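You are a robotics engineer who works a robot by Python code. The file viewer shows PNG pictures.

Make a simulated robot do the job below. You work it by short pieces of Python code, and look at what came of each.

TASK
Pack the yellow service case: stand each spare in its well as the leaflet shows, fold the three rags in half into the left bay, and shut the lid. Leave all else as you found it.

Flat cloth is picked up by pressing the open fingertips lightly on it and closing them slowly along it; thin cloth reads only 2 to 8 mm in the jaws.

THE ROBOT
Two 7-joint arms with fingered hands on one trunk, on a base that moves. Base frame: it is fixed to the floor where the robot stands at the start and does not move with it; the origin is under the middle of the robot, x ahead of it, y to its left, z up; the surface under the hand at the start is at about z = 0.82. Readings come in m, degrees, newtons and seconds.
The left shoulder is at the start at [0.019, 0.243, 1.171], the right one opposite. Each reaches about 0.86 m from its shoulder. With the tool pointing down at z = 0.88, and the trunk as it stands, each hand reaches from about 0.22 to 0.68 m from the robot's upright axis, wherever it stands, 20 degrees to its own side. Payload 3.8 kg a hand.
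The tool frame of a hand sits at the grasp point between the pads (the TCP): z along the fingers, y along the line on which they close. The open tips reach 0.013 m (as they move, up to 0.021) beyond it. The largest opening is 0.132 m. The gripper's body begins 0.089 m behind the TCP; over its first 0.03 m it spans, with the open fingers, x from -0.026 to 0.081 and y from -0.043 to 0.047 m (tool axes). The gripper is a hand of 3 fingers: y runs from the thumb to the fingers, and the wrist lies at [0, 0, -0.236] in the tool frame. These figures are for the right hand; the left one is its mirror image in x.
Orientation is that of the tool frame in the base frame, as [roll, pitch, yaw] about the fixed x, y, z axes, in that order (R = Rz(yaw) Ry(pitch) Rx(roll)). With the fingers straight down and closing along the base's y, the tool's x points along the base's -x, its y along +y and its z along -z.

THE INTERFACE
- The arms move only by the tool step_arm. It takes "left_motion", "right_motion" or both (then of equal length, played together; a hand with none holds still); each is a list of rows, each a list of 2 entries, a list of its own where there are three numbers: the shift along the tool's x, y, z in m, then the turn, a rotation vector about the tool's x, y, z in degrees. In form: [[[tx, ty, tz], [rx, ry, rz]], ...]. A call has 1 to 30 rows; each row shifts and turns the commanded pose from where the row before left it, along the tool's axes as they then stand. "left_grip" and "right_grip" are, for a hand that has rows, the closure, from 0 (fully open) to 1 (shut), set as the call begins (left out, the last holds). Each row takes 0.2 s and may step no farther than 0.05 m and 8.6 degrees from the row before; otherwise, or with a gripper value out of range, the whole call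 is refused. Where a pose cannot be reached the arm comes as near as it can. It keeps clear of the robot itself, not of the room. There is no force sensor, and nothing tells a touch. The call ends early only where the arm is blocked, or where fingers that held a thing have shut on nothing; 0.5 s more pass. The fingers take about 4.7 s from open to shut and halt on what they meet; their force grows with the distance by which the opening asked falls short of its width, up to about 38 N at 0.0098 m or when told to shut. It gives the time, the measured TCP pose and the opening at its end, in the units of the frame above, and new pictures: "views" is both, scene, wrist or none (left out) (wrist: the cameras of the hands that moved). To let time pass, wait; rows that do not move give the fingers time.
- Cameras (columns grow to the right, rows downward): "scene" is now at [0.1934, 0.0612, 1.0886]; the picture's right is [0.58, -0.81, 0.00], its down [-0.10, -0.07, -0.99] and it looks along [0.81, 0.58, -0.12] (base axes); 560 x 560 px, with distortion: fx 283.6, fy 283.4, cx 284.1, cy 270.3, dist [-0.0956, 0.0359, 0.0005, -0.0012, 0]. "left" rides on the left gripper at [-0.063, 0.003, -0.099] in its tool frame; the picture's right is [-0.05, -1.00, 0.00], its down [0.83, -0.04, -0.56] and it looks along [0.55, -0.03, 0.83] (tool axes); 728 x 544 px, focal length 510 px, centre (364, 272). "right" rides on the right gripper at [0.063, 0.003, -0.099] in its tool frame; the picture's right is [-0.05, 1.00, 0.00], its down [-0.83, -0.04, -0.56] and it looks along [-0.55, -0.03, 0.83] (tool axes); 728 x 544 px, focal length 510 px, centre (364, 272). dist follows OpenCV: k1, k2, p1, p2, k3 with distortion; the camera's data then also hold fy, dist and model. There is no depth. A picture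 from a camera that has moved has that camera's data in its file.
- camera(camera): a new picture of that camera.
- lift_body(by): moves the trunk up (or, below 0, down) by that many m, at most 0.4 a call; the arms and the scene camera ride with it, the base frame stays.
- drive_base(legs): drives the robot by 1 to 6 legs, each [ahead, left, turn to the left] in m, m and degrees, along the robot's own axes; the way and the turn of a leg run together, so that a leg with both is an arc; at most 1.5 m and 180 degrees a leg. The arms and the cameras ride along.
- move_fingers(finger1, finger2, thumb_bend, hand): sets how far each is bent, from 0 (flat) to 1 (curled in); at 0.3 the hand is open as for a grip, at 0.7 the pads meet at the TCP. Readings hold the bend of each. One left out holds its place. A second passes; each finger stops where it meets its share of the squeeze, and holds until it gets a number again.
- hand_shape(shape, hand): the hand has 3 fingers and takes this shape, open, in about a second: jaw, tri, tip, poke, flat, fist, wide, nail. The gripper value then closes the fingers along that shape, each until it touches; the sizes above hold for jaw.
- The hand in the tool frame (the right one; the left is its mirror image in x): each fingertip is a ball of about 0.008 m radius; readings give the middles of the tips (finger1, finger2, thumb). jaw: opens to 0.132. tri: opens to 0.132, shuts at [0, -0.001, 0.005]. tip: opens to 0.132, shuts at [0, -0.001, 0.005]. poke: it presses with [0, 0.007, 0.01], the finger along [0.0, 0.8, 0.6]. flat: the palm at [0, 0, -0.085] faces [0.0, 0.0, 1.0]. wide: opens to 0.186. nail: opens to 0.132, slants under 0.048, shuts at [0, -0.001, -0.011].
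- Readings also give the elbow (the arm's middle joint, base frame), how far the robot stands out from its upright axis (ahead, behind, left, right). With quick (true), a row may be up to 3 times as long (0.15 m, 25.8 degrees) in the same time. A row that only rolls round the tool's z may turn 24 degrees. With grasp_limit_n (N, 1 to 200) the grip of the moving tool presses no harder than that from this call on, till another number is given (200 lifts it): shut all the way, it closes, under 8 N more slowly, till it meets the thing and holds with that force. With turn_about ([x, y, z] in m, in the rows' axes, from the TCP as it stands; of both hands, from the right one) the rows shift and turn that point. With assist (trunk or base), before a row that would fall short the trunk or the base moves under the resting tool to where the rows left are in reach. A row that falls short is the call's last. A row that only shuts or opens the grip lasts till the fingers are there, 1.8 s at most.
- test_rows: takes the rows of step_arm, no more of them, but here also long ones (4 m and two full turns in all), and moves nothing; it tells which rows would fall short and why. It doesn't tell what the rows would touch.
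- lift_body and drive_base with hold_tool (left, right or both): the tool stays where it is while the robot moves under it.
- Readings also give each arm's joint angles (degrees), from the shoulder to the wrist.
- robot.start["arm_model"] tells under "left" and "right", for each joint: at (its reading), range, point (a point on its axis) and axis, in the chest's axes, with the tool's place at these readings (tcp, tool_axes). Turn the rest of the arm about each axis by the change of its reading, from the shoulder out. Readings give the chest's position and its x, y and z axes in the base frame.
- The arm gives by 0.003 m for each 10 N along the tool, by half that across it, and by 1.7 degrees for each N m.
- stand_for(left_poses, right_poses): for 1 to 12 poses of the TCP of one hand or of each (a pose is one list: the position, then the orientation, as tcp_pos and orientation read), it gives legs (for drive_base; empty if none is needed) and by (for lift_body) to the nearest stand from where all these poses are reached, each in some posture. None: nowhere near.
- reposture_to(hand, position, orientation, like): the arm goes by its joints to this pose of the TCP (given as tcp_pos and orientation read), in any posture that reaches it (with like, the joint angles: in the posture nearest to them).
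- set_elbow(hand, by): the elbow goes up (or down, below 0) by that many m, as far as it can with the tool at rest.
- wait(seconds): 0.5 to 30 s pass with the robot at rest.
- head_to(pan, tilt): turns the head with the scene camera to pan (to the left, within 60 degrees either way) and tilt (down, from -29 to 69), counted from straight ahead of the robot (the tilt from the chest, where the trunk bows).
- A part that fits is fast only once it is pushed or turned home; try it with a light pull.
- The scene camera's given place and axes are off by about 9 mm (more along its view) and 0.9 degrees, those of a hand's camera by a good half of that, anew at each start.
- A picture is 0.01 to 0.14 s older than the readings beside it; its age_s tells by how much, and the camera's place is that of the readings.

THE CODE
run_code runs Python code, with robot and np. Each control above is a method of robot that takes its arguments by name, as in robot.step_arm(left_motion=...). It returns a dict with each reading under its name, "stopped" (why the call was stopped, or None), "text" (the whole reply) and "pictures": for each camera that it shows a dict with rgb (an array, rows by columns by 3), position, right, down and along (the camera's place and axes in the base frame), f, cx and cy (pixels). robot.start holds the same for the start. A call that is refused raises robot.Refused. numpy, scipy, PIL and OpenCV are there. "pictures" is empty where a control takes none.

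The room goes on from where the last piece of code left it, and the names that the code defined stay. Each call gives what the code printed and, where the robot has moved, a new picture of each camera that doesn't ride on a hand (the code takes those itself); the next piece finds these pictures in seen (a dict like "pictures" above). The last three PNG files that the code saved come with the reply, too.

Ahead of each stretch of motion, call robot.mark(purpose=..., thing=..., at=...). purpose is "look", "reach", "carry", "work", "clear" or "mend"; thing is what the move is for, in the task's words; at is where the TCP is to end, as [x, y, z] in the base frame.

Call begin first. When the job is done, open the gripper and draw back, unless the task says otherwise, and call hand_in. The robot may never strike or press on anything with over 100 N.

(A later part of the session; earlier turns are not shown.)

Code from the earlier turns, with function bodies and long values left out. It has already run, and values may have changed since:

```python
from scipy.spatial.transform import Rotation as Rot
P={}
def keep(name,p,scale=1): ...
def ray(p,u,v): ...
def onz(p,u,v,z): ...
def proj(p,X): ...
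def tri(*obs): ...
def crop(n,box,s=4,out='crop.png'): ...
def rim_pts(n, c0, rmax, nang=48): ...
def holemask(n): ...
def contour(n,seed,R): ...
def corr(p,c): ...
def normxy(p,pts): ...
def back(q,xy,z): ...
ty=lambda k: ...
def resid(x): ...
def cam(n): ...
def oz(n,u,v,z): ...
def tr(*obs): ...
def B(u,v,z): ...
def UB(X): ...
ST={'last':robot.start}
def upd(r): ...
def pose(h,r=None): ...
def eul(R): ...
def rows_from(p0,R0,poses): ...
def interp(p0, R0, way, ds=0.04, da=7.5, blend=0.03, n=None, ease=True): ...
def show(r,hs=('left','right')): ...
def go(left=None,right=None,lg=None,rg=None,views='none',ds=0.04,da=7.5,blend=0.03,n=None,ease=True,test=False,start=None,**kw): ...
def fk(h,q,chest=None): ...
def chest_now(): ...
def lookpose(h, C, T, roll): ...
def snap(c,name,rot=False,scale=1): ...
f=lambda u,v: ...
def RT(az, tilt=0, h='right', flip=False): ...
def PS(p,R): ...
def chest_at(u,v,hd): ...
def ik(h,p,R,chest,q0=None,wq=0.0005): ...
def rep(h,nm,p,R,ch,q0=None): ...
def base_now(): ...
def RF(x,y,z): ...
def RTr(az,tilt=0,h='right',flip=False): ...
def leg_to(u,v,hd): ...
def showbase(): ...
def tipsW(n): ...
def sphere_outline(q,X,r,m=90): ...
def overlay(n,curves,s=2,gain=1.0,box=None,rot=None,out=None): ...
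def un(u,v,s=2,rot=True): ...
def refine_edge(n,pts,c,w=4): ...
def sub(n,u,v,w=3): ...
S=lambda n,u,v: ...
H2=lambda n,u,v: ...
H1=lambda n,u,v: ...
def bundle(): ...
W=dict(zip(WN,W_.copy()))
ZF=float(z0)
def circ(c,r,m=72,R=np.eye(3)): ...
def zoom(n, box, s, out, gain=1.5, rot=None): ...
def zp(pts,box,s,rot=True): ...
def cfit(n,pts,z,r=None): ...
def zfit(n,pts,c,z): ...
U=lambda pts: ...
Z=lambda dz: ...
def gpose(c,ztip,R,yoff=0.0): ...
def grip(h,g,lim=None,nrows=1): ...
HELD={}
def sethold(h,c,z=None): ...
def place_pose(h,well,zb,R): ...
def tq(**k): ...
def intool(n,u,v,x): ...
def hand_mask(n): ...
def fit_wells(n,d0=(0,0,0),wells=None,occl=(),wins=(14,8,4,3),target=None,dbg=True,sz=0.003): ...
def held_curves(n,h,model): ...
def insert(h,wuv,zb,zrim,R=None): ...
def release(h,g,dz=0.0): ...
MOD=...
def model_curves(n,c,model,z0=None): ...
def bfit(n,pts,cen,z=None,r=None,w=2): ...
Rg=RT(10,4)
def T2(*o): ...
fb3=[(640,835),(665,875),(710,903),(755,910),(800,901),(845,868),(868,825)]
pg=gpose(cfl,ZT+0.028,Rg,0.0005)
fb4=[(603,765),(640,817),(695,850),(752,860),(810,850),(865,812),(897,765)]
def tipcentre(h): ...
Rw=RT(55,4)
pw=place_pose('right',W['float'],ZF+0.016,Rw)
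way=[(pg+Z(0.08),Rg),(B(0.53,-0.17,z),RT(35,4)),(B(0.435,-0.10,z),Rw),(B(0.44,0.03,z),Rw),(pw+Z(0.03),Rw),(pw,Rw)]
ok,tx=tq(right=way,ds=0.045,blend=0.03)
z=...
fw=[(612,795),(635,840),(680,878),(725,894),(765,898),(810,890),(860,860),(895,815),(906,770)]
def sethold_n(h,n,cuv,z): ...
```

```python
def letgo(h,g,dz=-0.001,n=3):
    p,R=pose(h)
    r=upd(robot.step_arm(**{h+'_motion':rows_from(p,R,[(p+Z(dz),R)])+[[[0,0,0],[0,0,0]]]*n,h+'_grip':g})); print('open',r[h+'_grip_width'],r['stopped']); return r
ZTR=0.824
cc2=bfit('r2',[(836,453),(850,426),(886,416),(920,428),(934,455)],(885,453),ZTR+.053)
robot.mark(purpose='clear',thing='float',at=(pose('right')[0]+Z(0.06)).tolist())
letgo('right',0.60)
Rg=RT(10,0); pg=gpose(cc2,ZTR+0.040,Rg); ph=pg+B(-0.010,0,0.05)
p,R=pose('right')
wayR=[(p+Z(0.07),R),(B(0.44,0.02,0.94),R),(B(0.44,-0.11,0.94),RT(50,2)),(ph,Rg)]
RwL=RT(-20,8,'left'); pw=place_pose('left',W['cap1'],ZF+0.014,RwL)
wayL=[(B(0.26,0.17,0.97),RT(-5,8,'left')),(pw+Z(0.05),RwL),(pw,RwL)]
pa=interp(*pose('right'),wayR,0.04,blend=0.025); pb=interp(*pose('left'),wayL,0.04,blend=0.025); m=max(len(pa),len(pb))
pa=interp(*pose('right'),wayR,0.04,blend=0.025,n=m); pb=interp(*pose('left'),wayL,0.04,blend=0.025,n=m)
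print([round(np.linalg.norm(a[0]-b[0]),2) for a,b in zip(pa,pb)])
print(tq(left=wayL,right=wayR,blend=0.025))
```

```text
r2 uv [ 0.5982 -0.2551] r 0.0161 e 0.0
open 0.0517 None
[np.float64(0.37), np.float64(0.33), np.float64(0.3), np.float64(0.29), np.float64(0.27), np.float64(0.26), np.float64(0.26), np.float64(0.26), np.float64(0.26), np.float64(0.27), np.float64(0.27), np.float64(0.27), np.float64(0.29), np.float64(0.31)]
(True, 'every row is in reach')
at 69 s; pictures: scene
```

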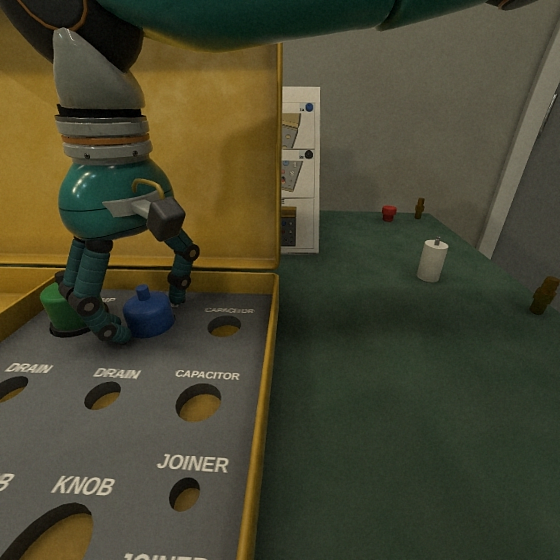

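```python
robot.mark(purpose='carry',thing='capacitor',at=place_pose('left',W['cap1'],0.828,RwL).tolist())
r=go(left=wayL,right=wayR,blend=0.025)
_=snap('left','l10',rot=True); _=snap('right','r7',rot=True)
d,cv=fit_wells('l10',wells=['cap1','cap2','drain2'],occl=[[(625,400),(915,400),(858,765),(838,800),(755,842),(670,808),(645,765)]],target='cap1')
_=overlay('l10',cv+held_curves('l10','left',MOD['cap']),gain=1.7)
_=overlay('r7',model_curves('r7',cc2,MOD['cap'],ZTR),gain=1.5)
```

```text
t 72.0 stopped None base [0.0479, -0.1109, 45.8]
  left uvz [0.4502 0.0195 0.9003] z_t [ 0.13  -0.045 -0.991] x_t [ 0.931 -0.337  0.137] w 0.0242 q [87.4, 16.8, -66.1, 85.0, -107.9, 88.7, 121.4] elb [0.212 0.245 1.114]
  right uvz [ 0.5872 -0.2564  0.9209] z_t [-0.  0. -1.] x_t [-0.986 -0.165  0.   ] w 0.052 q [77.0, 94.2, -76.5, 108.2, 96.8, -73.9, -36.6] elb [ 0.431 -0.498  1.237]
l10 shift uvz mm [-1.4 -0.  -1.8] {'cap1': 26}
held bottom [0.4511 0.0189 0.8558] lean 0.4
at 72 s; pictures: scene, r7.png, ov_l10.png, ov_r7.png
```

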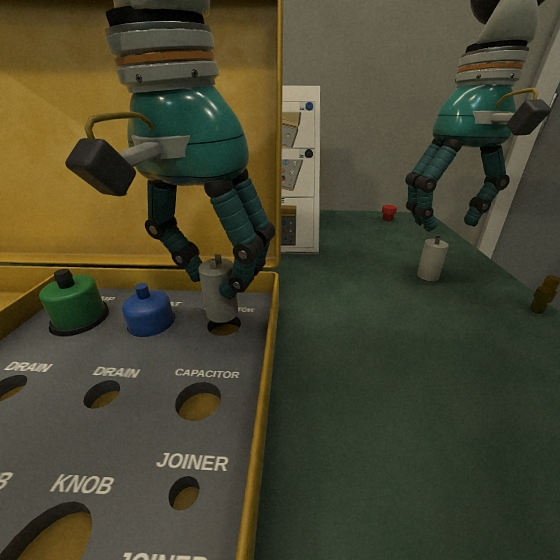

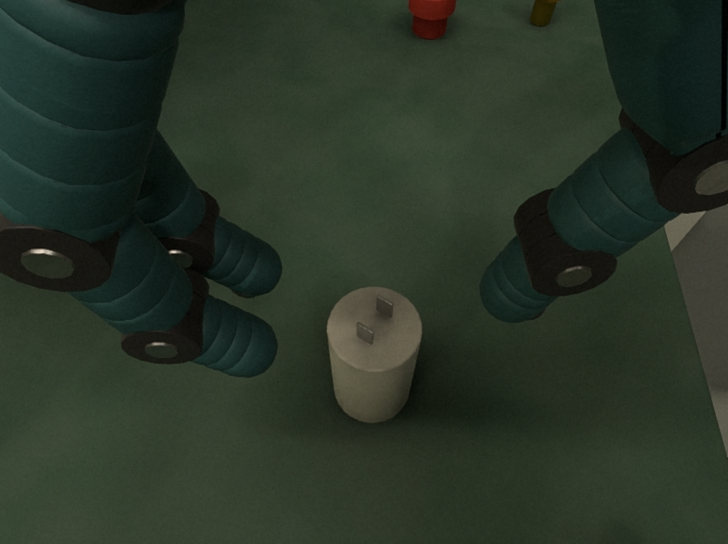

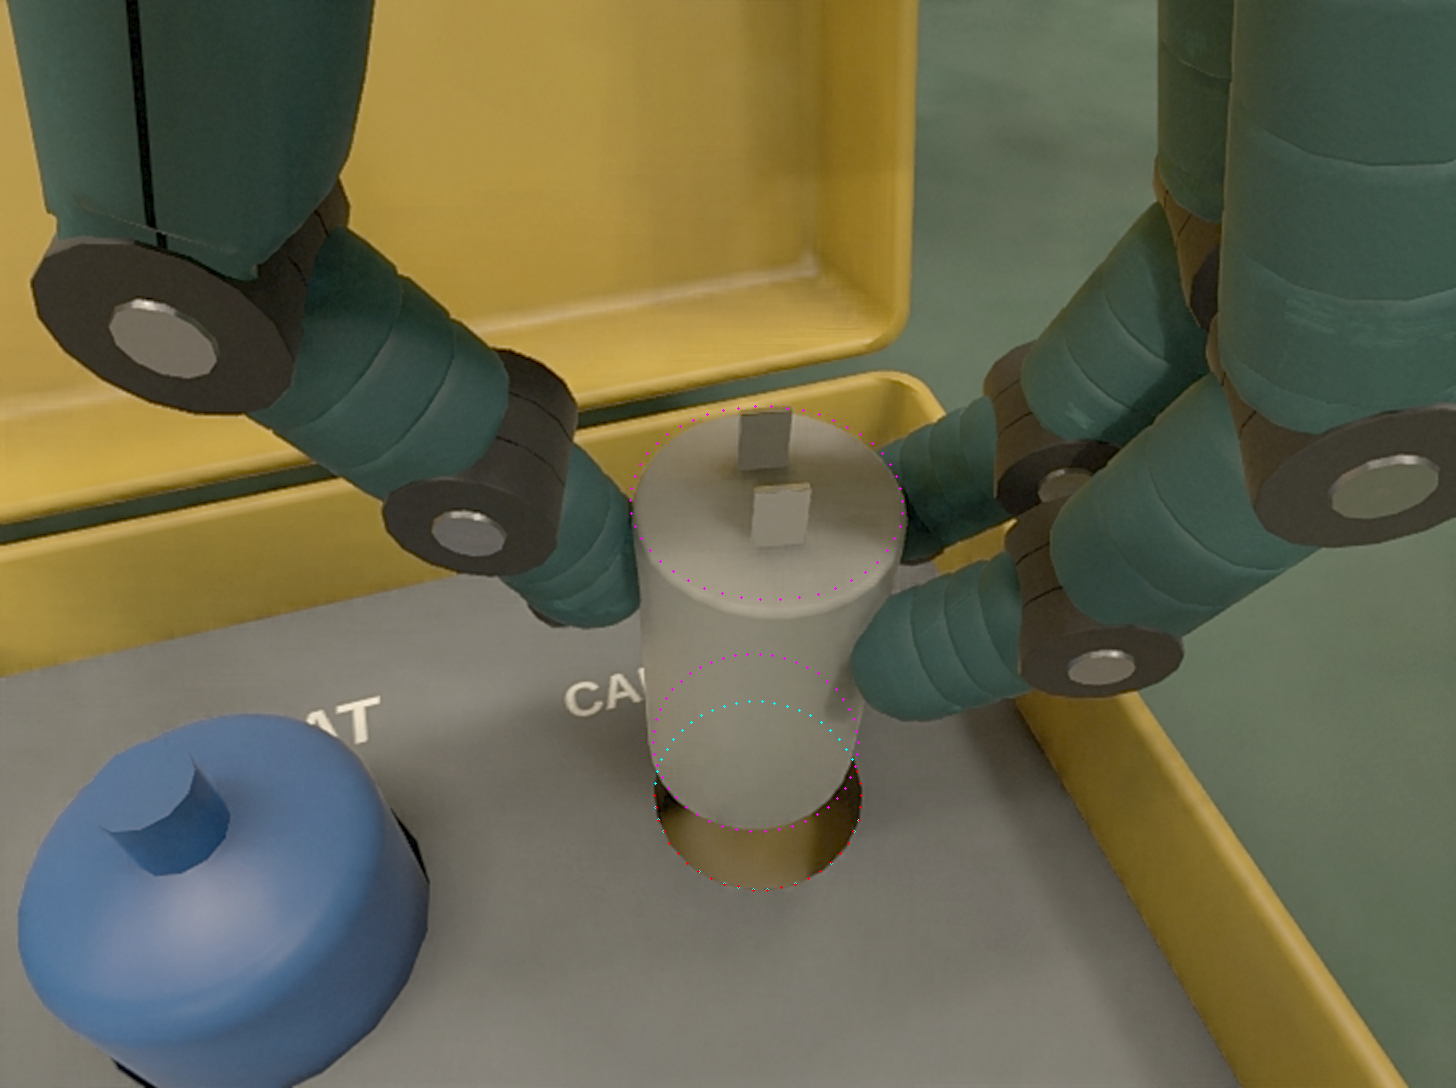

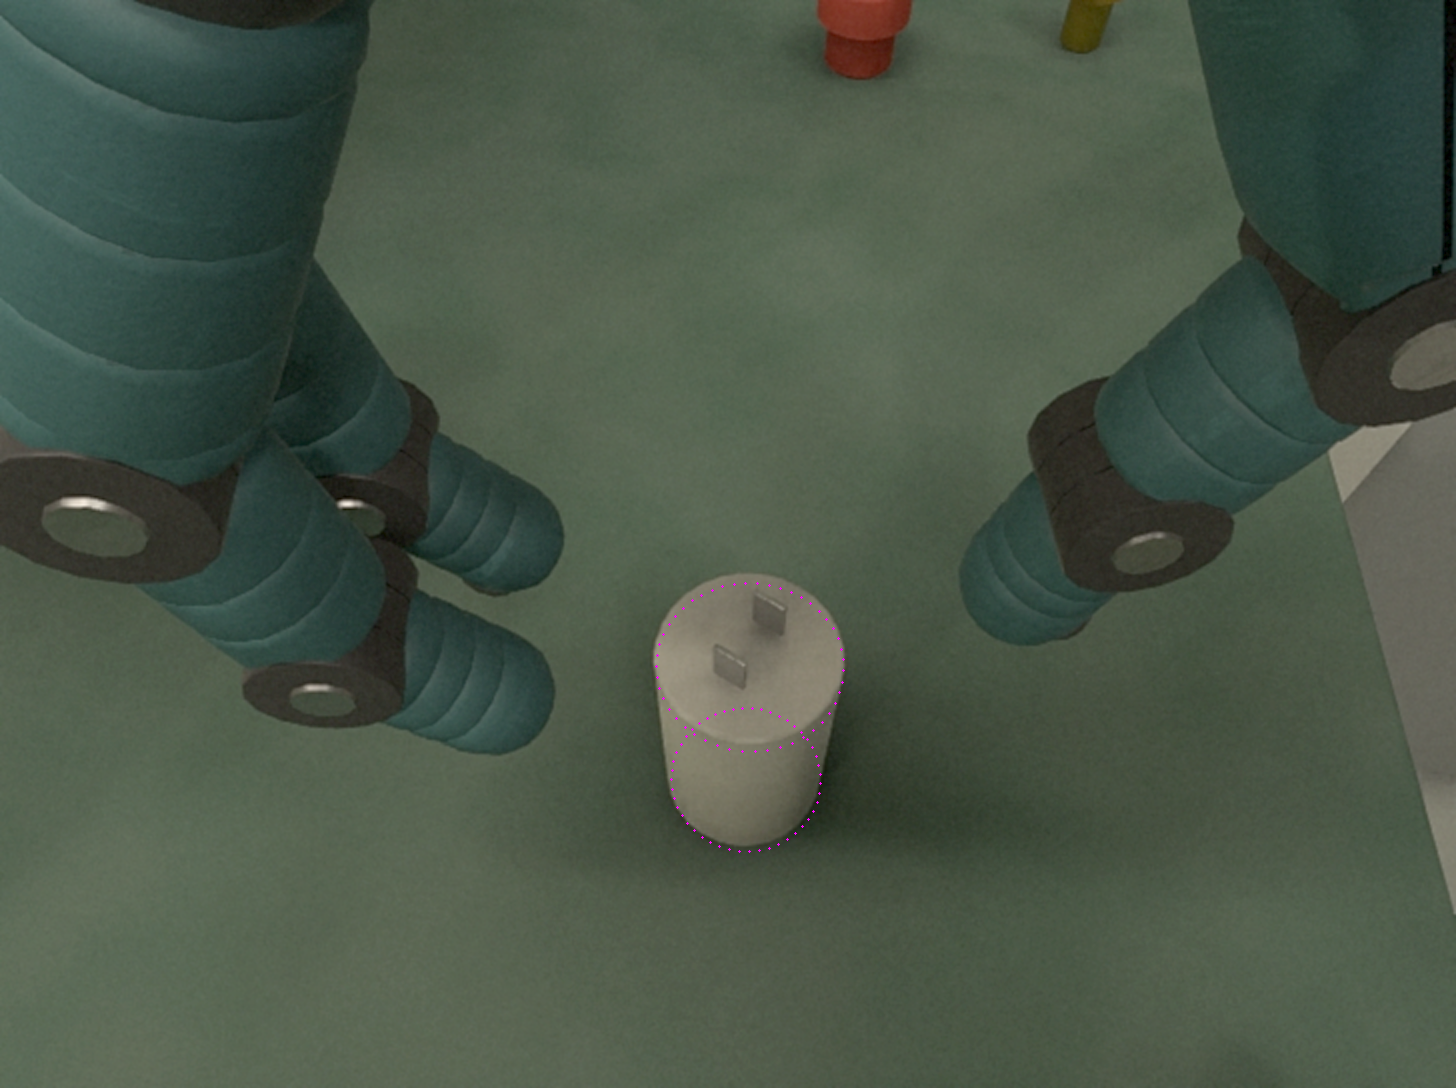

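```python
def held_now(h):
    p,R=pose(h); return p+R@HELD[h]['o']
zb=held_now('left')[2]
c=bfit('l10',[(654,765),(675,802),(715,824),(755,829),(795,818),(828,793),(848,762)],(752,745),zb); sethold('left',c,zb)
wl=UB(np.r_[W['cap1'],0]+d)[:2]; print('well',wl)
c=bfit('r7',[(654,655),(680,600),(750,573),(818,600),(845,658)],(750,657),ZTR+.053); c2=bfit('r7',[(672,800),(700,833),(745,846),(790,832),(818,798)],(745,775),ZTR)
cc2=(c+c2)/2; pg=gpose(cc2,ZTR+0.040,Rg,0.001)
def insert_poses(h,wuv,zb,zrim,R=None):
    p0,R0=pose(h); R=R0 if R is None else R
    w=B(wuv[0],wuv[1],0)[:2]
    p1=place_pose(h,w,zrim+0.005,R); p2=place_pose(h,w,zb,R)
    n2=max(2,int(np.ceil((p1[2]-p2[2])/0.006)))
    return [((p0+p1)/2*[0,0,1]+(p0*0.15+p1*0.85)*[1,1,0],R),(p1,R)]+[(p1+(p2-p1)*(i+1)/n2,R) for i in range(n2)]
psL=insert_poses('left',wl,0.8265,ZF-0.001)
psR=interp(*pose('right'),[(pg+Z(0.025),Rg),(pg,Rg)],0.025,blend=0.012,n=len(psL))
r=upd(robot.step_arm(left_motion=rows_from(*pose('left'),psL),right_motion=rows_from(*pose('right'),psR))); show(r); print(UB(held_now('left')))
_=snap('left','l11',rot=True); overlay('l11',[],gain=1.7);
```

```text
l10 uv [0.4518 0.0194] r 0.0158 e 0.0
held {'o': array([-0.0046, -0.0003,  0.0443]), 'a': array([ 0.1374, -0.0017, -0.9905])}
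well [0.4503 0.0184]
r7 uv [ 0.5998 -0.2546] r 0.0161 e 0.0
r7 uv [ 0.5996 -0.2544] r 0.0161 e 0.0001
t 73.5 stopped None base [0.0479, -0.1109, 45.8]
  left uvz [0.4499 0.0184 0.8736] z_t [ 0.131 -0.047 -0.99 ] x_t [ 0.931 -0.337  0.139] w 0.0242 q [85.2, 16.0, -67.9, 84.0, -110.1, 86.2, 121.0] elb [0.209 0.242 1.1  ]
  right uvz [ 0.5998 -0.2542  0.8695] z_t [ 0.002 -0.001 -1.   ] x_t [-0.985 -0.175 -0.002] w 0.052 q [74.7, 89.6, -81.2, 103.6, 93.6, -67.6, -37.9] elb [ 0.445 -0.484  1.217]
[0.4516 0.0182 0.8291]
at 73 s; pictures: scene, l11.png, ov_l11.png
```

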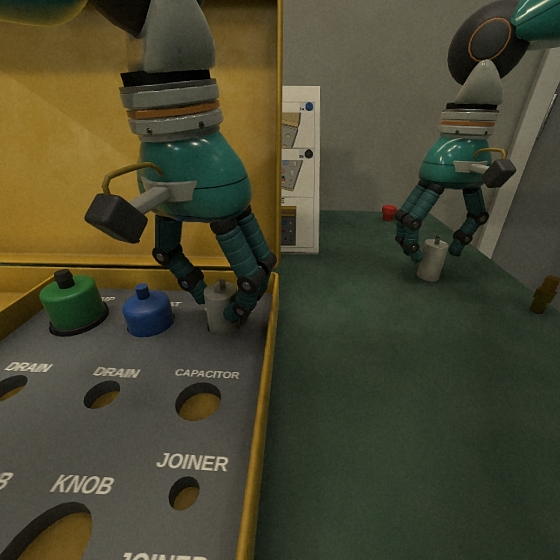

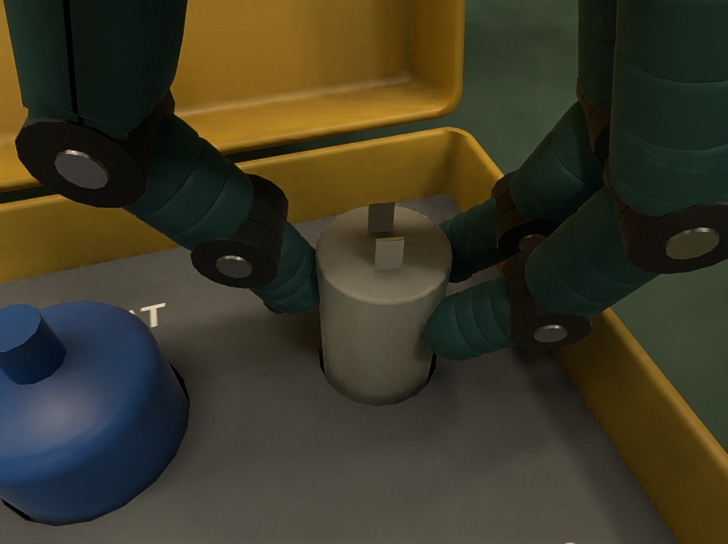

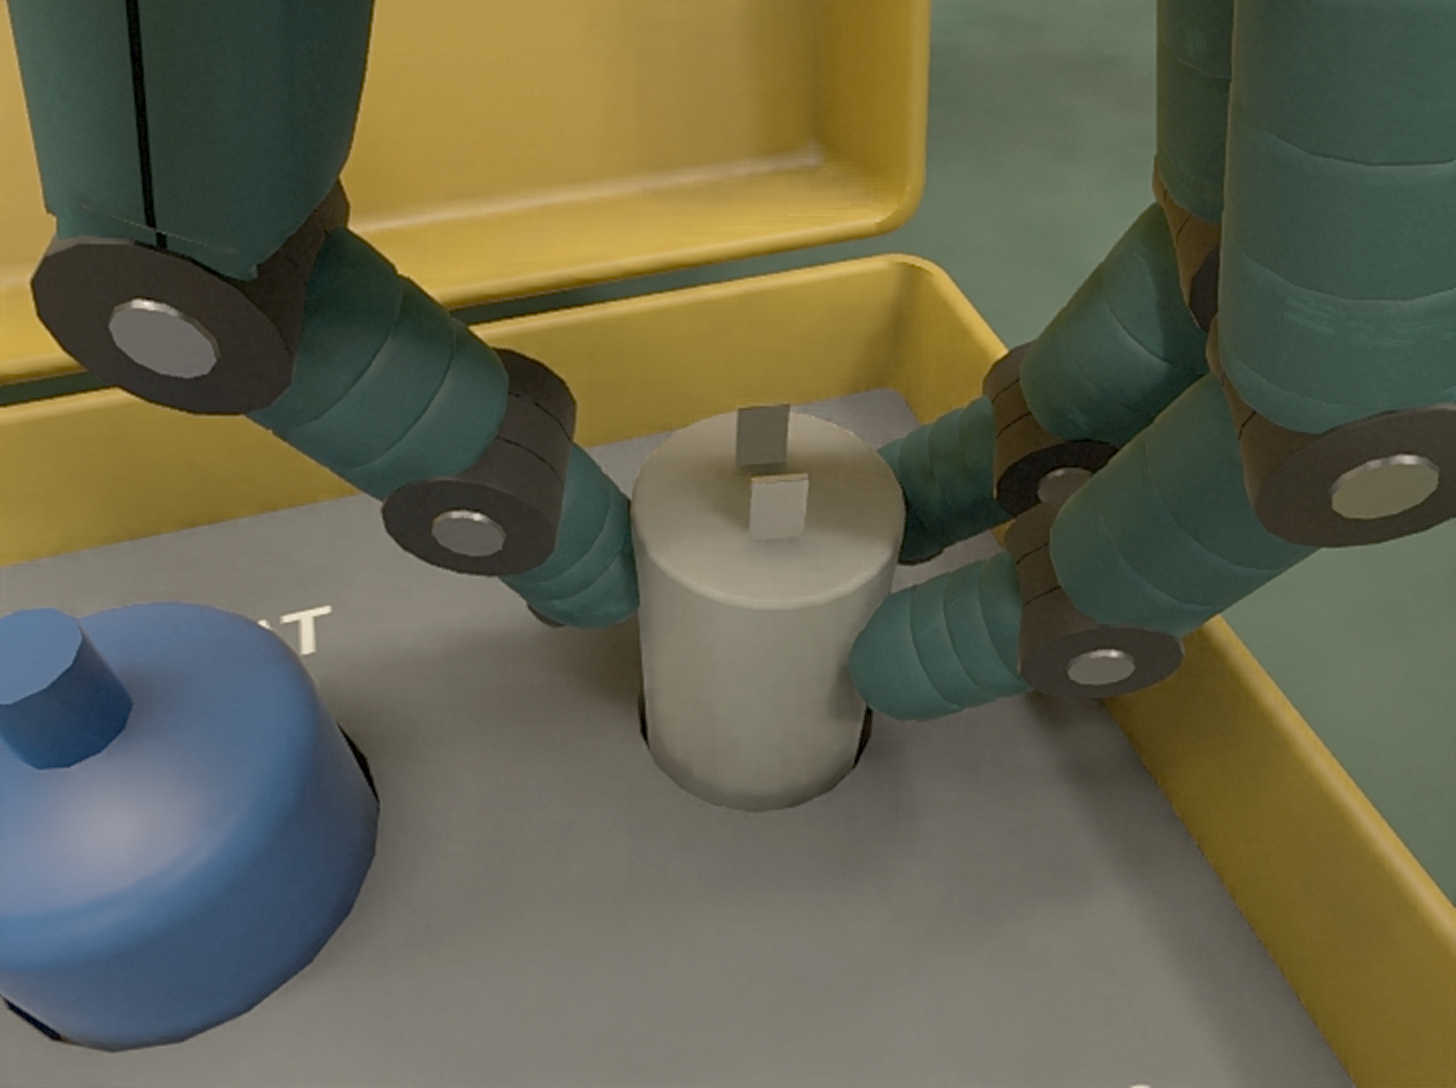

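```python
ZR=[[[0,0,0],[0,0,0]]]
robot.mark(purpose='reach',thing='capacitor',at=pg.tolist())
r=upd(robot.step_arm(left_motion=ZR,right_motion=ZR,left_grip=0.68,right_grip=1.0,grasp_limit_n=10)); print(r['stopped'],r['left_grip_width'],r['right_grip_width'],r['right_fingertips'])
tipcentre('right')
_=snap('left','l12',rot=True); _=snap('right','r8',rot=True); overlay('r8',[],gain=1.6);
```

```text
None 0.0416 0.0247 [[0.0111, 0.0223, 0.0051], [-0.0121, 0.0206, 0.0049], [-0.0006, -0.0195, 0.0034]]
tip circle [0.0009 0.0026] 0.014172728544583985 [ 0.5982 -0.252   0.864 ]
at 75 s; pictures: scene, l12.png, r8.png, ov_r8.png
```

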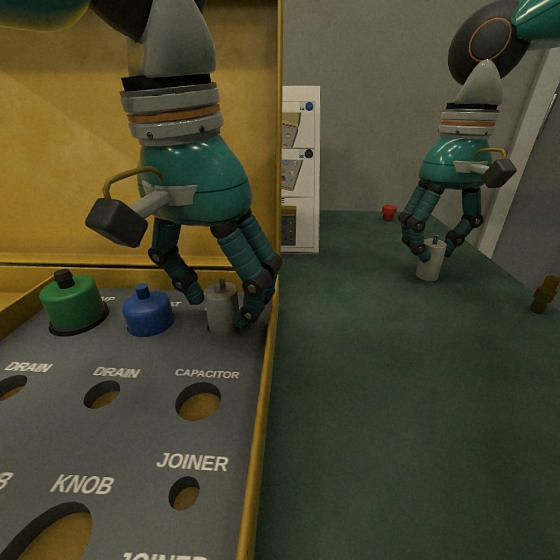

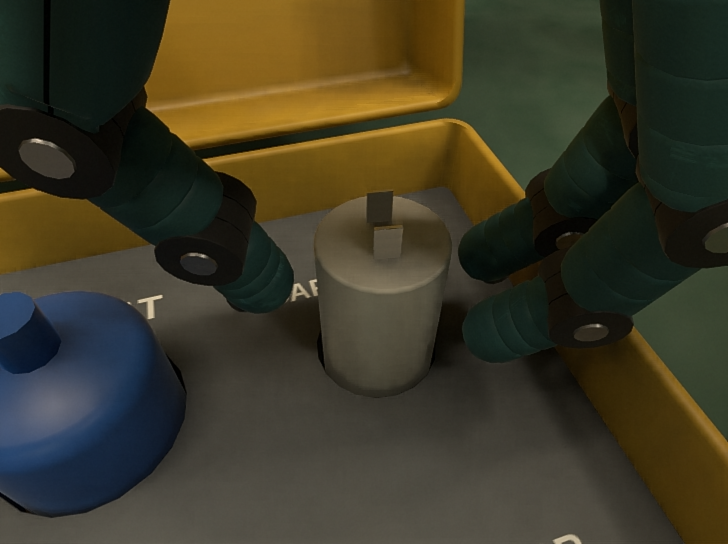

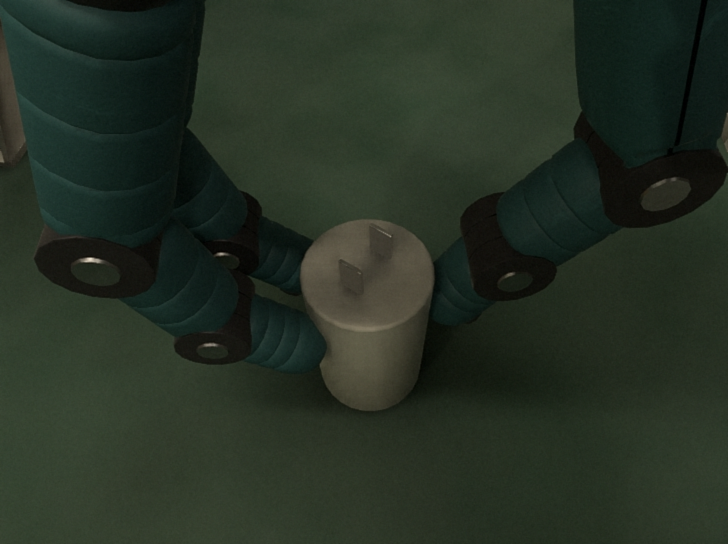

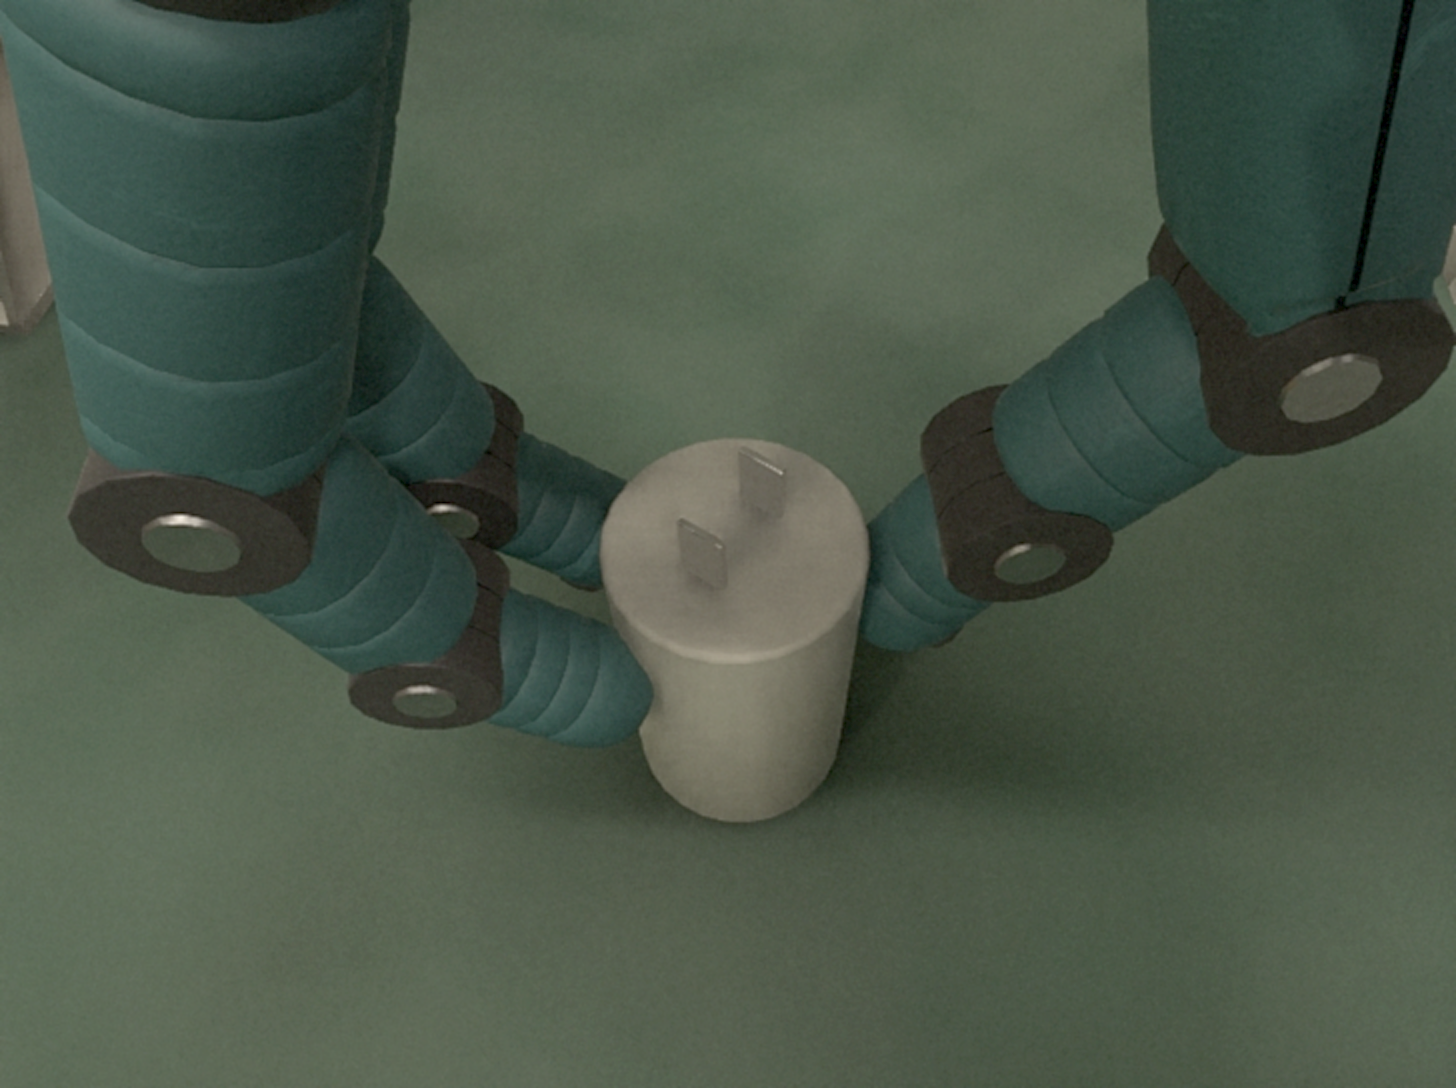

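```python
capb=[(646,755),(665,795),(700,815),(738,822),(780,813),(815,788),(836,752)]; capt=[(601,545),(615,497),(665,454),(735,438),(805,455),(855,500),(869,545)]
def setaxis(h,n,bot,bc,top,tc,H,zb):
    cb=bfit(n,bot,bc,zb); ct=bfit(n,top,tc,zb+H); p,R=pose(h,P[n]['state'])
    a=np.r_[ct-cb,H]; a/=np.linalg.norm(a); HELD[h]=dict(o=R.T@(np.r_[cb,zb]-p),a=R.T@a); print(HELD[h],'lean',np.degrees(np.arccos(a[2])).round(1))
def upright(h,R):
    a=R@HELD[h]['a']; ax=np.cross(a,[0,0,1]); return Rot.from_rotvec(ax).as_matrix()@R
setaxis('right','r8',capb,(740,735),capt,(735,548),0.0525,0.8245)
Rw=upright('right',RT(45,0)); pw=place_pose('right',W['cap2'],ZF+0.016,Rw)
p,R=pose('right'); pl,Rl=pose('left')
wayR=[(p+Z(0.07),R),(B(0.42,-0.12,0.945),RT(40,0)),(pw+Z(0.04),Rw),(pw,Rw)]
peL=RF(0.33,0.32,0.97); ReL=RTr(-15,5,'left')
wayL=[(pl+Z(0.075),Rl),(B(0.27,0.18,0.97),RT(-5,8,'left')),(peL,ReL)]
pa=interp(*pose('right'),wayR,0.04,blend=0.025); pb=interp(*pose('left'),wayL,0.04,blend=0.025); m=max(len(pa),len(pb))
pa=interp(*pose('right'),wayR,0.04,blend=0.025,n=m); pb=interp(*pose('left'),wayL,0.04,blend=0.025,n=m)
dm=min(np.linalg.norm(a[0]-b[0]) for a,b in zip(pa,pb)); ok,tx=tq(left=wayL,right=wayR,blend=0.025); print(dm,tx)
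if ok and dm>0.22:
    robot.mark(purpose='carry',thing='capacitor',at=place_pose('right',W['cap2'],0.831,Rw).tolist())
    r=go(left=wayL,right=wayR,blend=0.025)
    _=snap('right','r9',rot=True)
    d,cv=fit_wells('r9',d0=B(0,-.001,.0025),wells=['cap2','drain2','join1','knob3'],occl=[[(590,400),(880,400),(843,752),(820,794),(738,830),(660,800),(638,755)]],target='cap2')
    _=overlay('r9',cv+held_curves('r9','right',MOD['cap']),gain=1.7)
```

```text
r8 uv [ 0.5995 -0.2524] r 0.0161 e 0.0001
r8 uv [ 0.6003 -0.2512] r 0.0162 e 0.0002
{'o': array([-0.0003,  0.0021,  0.0445]), 'a': array([-0.0209,  0.0171, -0.9996])} lean 1.5
0.3114097264459734 every row is in reach
t 78.5 stopped None base [0.0479, -0.111, 45.8]
  left uvz [0.1321 0.3273 0.9698] z_t [ 0.087  0.026 -0.996] x_t [0.955 0.283 0.091] w 0.0416 q [50.9, 98.6, -37.2, 135.2, -85.0, 79.7, 129.0] elb [-0.174  0.406  1.233]
  right uvz [0.3623 0.0145 0.9027] z_t [ 0.001  0.026 -1.   ] x_t [-0.706 -0.708 -0.019] w 0.0247 q [90.0, 47.2, -78.6, 119.7, 84.4, -81.6, -11.9] elb [ 0.499 -0.255  1.179]
r9 shift uvz mm [ 0.2 -1.4  2.7] {'drain2': 1, 'cap2': 22, 'knob3': 32, 'join1': 19}
held bottom [0.3611 0.0173 0.8583] lean 0.1
at 78 s; pictures: scene, r9.png, ov_r9.png
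```

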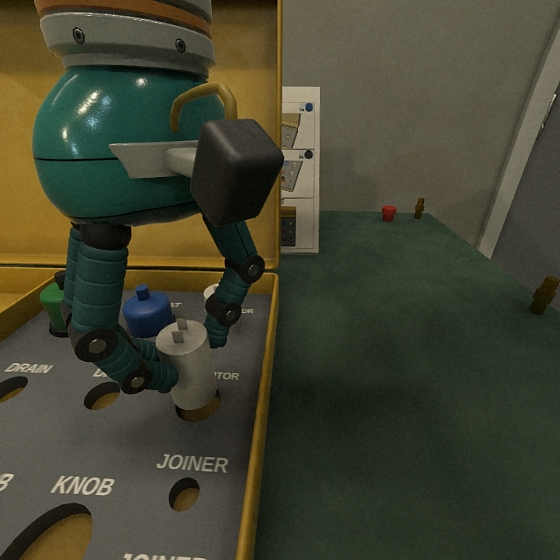

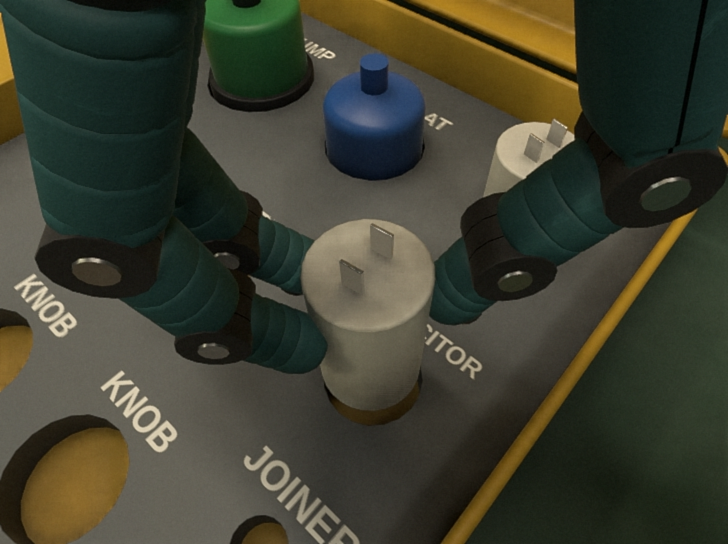

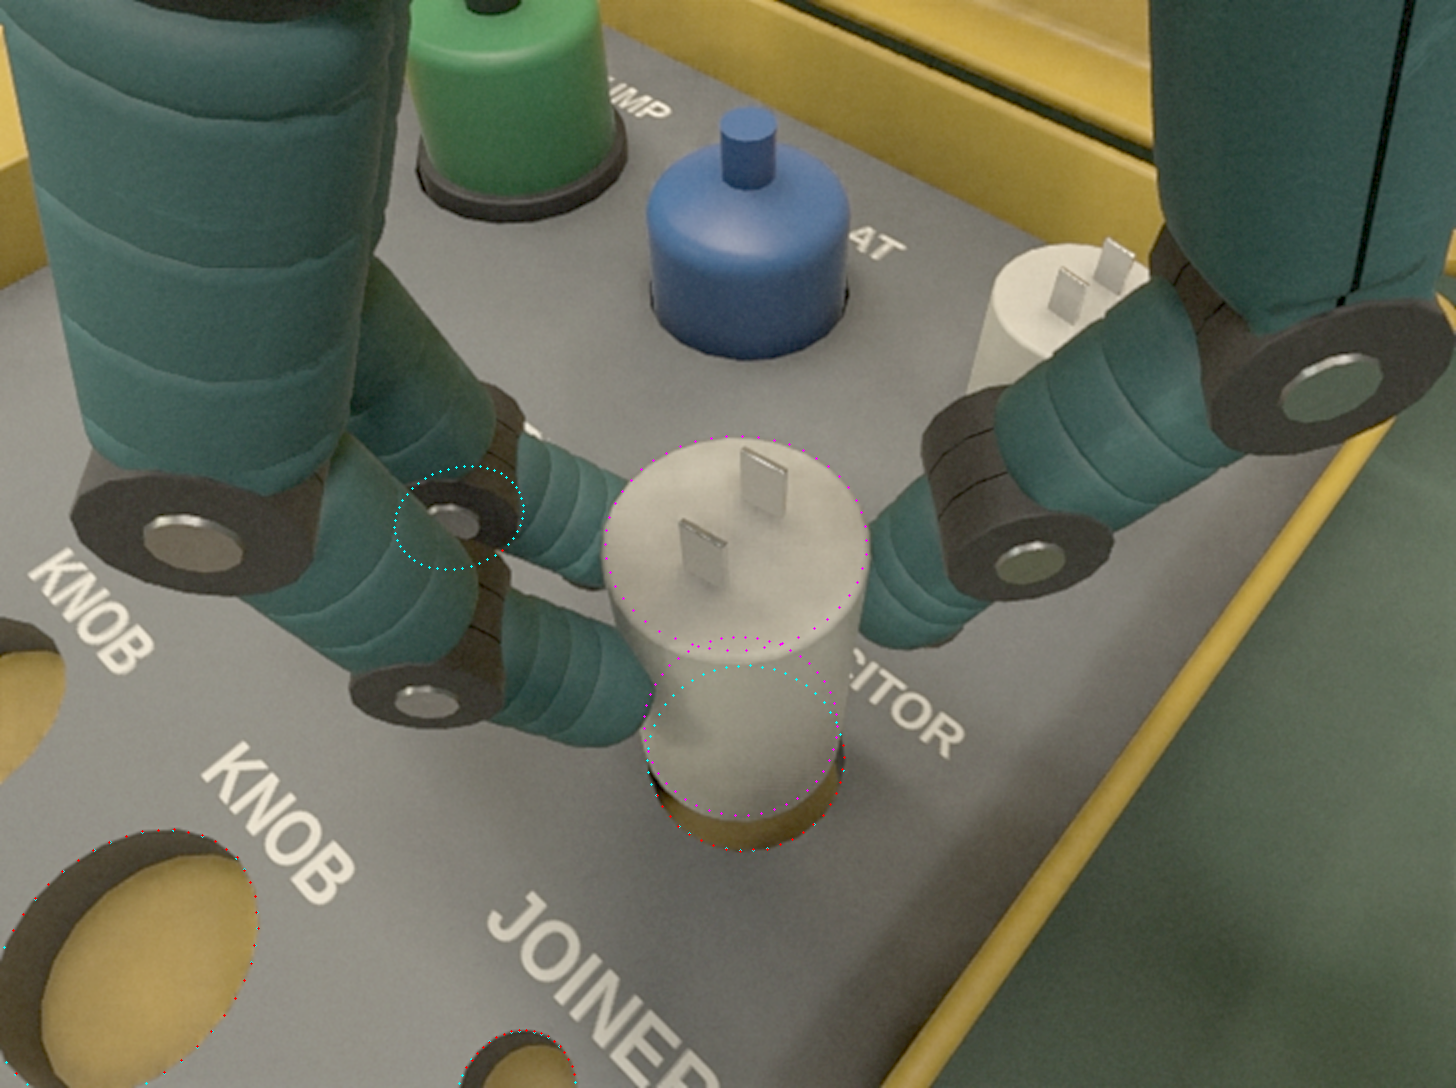

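```python
setaxis('right','r8',capb,(740,735),capt,(735,548),0.0525,0.826); ZTR=0.826
wl=UB(np.r_[W['cap2'],0]+d)[:2]; print(wl,UB(held_now('right')))
r=insert('right',wl,ZTR+0.0075,ZF+0.003)
_=snap('right','r10',rot=True); overlay('r10',[],gain=1.6);
```

```text
r8 uv [ 0.5988 -0.2524] r 0.016 e 0.0001
r8 uv [ 0.5993 -0.2513] r 0.0159 e 0.0002
{'o': array([0.0004, 0.0021, 0.043 ]), 'a': array([-0.0143,  0.0173, -0.9997])} lean 1.3
[0.3617 0.0168] [0.3606 0.0168 0.8597]
t 80.0 stopped None base [0.0479, -0.1109, 45.8]
  right uvz [0.3632 0.0151 0.876 ] z_t [-0.     0.027 -1.   ] x_t [-0.706 -0.708 -0.019] w 0.0247 q [88.3, 46.2, -81.5, 118.5, 81.1, -79.1, -12.0] elb [ 0.498 -0.253  1.166]
want [0.3634 0.0145 0.8765] bottom at [0.3615 0.0175 0.8331]
at 80 s; pictures: scene, r10.png, ov_r10.png
```

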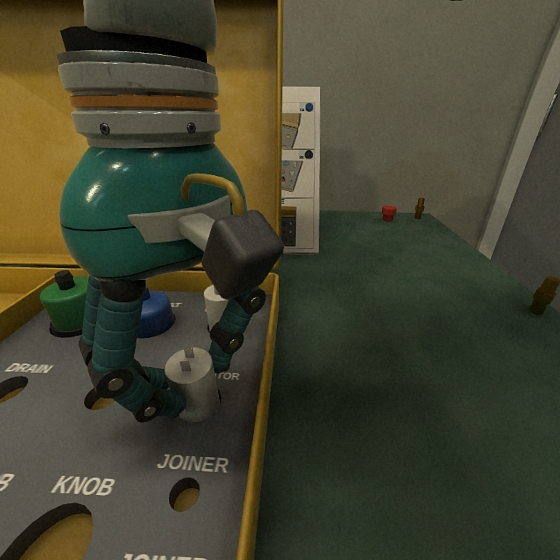

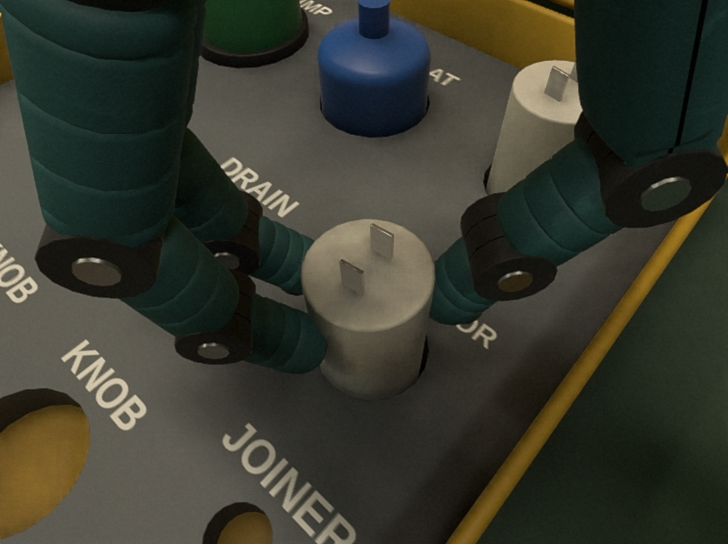

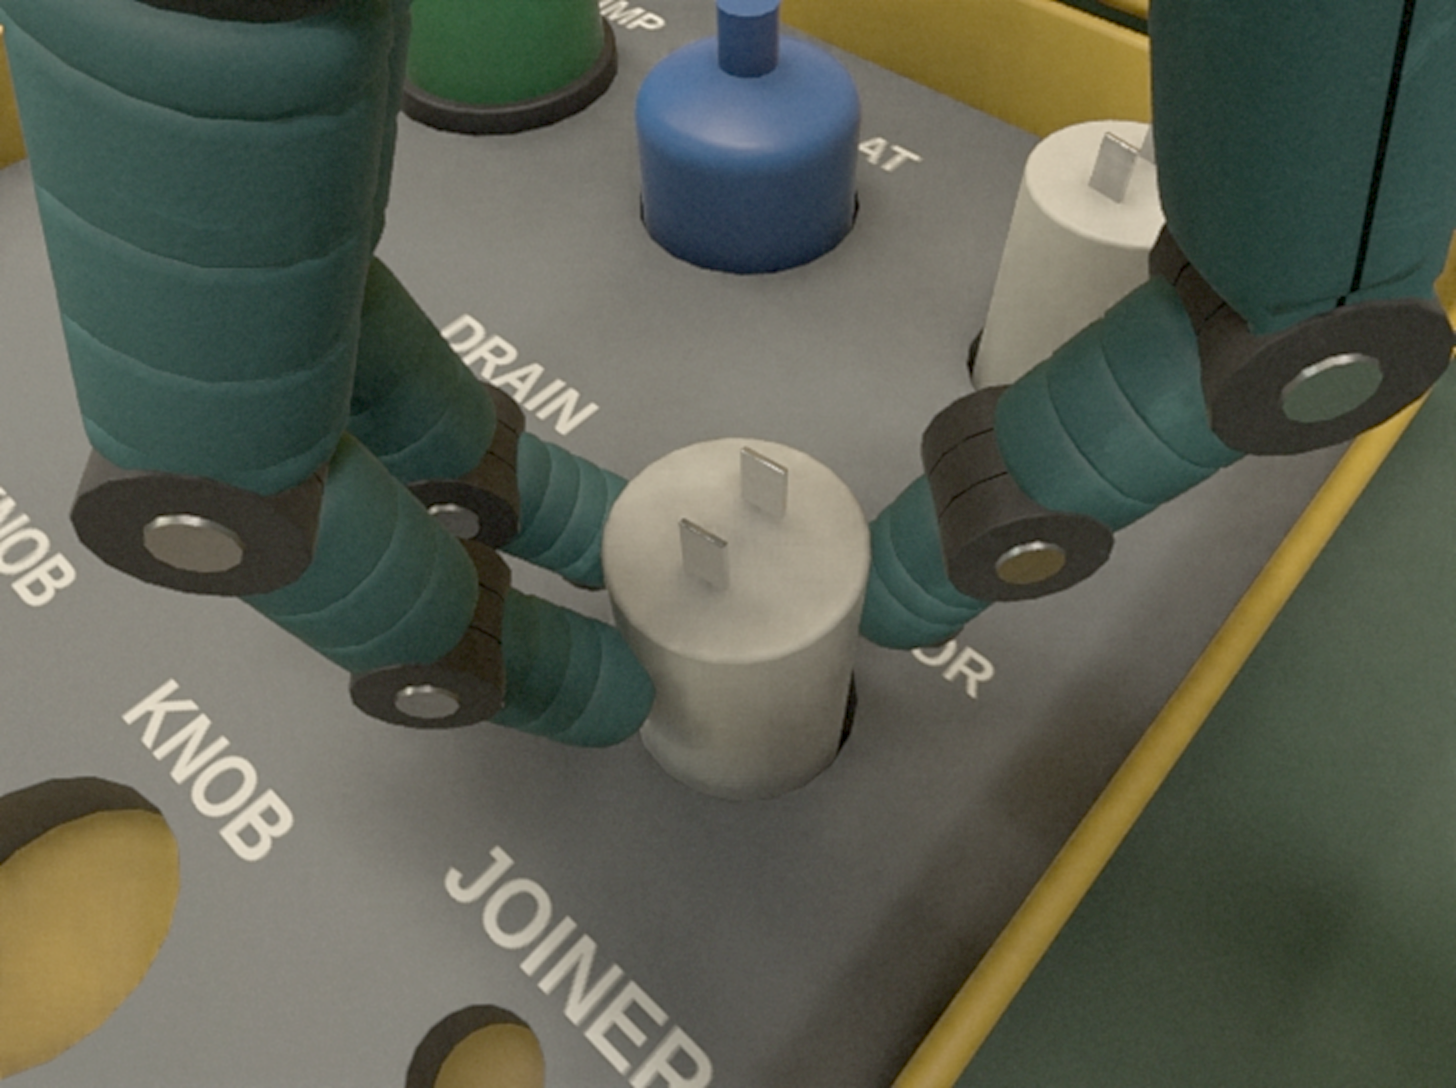

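```python
robot.mark(purpose='clear',thing='capacitor',at=(pose('right')[0]+Z(0.06)).tolist())
letgo('right',0.64,dz=-0.0005)
p,R=pose('right')
robot.mark(purpose='reach',thing='drain',at=B(0.868,-0.268,0.853).tolist())
r=go(right=[(p+Z(0.06),R),(B(0.45,-0.13,0.97),RT(35,3)),(B(0.68,-0.26,1.0),RT(5,8))],ds=0.045,blend=0.025)
r=upd(robot.lift_body(by=-0.06)); show(r); print(r['chest position'],r['chest axes'],r['trunk travel left (down, up)'],r['stands out'])
cdr=B(0.866,-0.268,0)[:2]; cj1=B(0.884,-0.348,0)[:2]
for nm,c,zt in [('drain',cdr,.023),('j1',cj1,.04)]:
    for tl in (0,5,10,15,20):
        Rg=RT(5,tl); pg=gpose(c,ZTR+zt,Rg); ok,tx=tq(right=[(pg+Z(.05),Rg),(pg,Rg)])
        print(nm,tl,tx[:110])
        if ok: break
```

```text
open 0.0465 None
t 84.6 stopped None base [0.0479, -0.1109, 45.8]
  right uvz [ 0.68   -0.2598  1.001 ] z_t [ 0.137  0.016 -0.991] x_t [-0.986 -0.091 -0.137] w 0.0465 q [85.3, 91.3, -74.0, 92.1, 96.3, -80.5, -42.8] elb [ 0.441 -0.48   1.249]
t 85.9 stopped None base [0.0479, -0.111, 45.8]
  left uvz [0.1327 0.3267 0.9095] z_t [ 0.086  0.022 -0.996] x_t [0.954 0.288 0.089] w 0.0416 q [40.0, 117.3, -19.2, 141.1, -77.5, 65.4, 127.8] elb [-0.162  0.39   1.241]
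  right uvz [ 0.68   -0.2596  0.9418] z_t [ 0.139  0.013 -0.99 ] x_t [-0.986 -0.091 -0.139] w 0.0465 q [63.2, 96.6, -33.2, 99.6, 92.2, -88.6, -40.0] elb [ 0.455 -0.491  1.152]
[0.0717, -0.0884, 1.1113] [[0.6447, 0.6622, -0.3819], [-0.7165, 0.6975, -0.0002], [0.2663, 0.2737, 0.9242]] [-0.41, 0.072] [0.53, 0.28, 0.61, 0.61]
drain 0 right hand would fall short: row 5, 6 (row 5: the arm is stretched; short by 0.012 m and 0.0 degrees; no clear
drain 5 right hand would fall short: row 6 (row 6: the arm is stretched; short by 0.021 m and 0.0 degrees; the last po
drain 10 every row is in reach
j1 0 right hand would fall short: row 6, 7 (row 6: the arm is stretched; short by 0.033 m and 1.0 degrees; no clear
j1 5 right hand would fall short: row 6, 7 (row 6: the arm is stretched; short by 0.017 m and 0.0 degrees; no clear
j1 10 right hand would fall short: row 7 (row 7: the arm is stretched; short by 0.025 m and 0.0 degrees; the last po
j1 15 every row is in reach
at 86 s; pictures: scene
```

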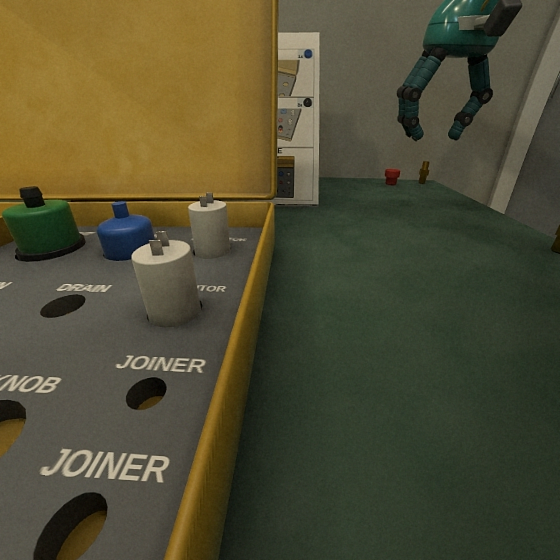

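```python
Rg=RT(5,11); pg=gpose(cdr,ZTR+0.023,Rg); ph=pg+B(-0.012,0,0.035)
r=go(right=[(ph+B(-0.05,0,0.03),Rg),(ph,Rg)],ds=0.04)
_=snap('right','r11',rot=True)
_=overlay('r11',model_curves('r11',cdr,MOD['drain'],ZTR),gain=1.5)
```

```text
t 87.6 stopped None base [0.0479, -0.1109, 45.8]
  right uvz [ 0.8536 -0.2692  0.8884] z_t [ 0.188  0.019 -0.982] x_t [-0.979 -0.082 -0.189] w 0.0465 q [83.4, 68.8, -41.3, 42.9, 72.2, -86.3, -72.5] elb [ 0.524 -0.36   1.093]
at 88 s; pictures: scene, r11.png, ov_r11.png
```

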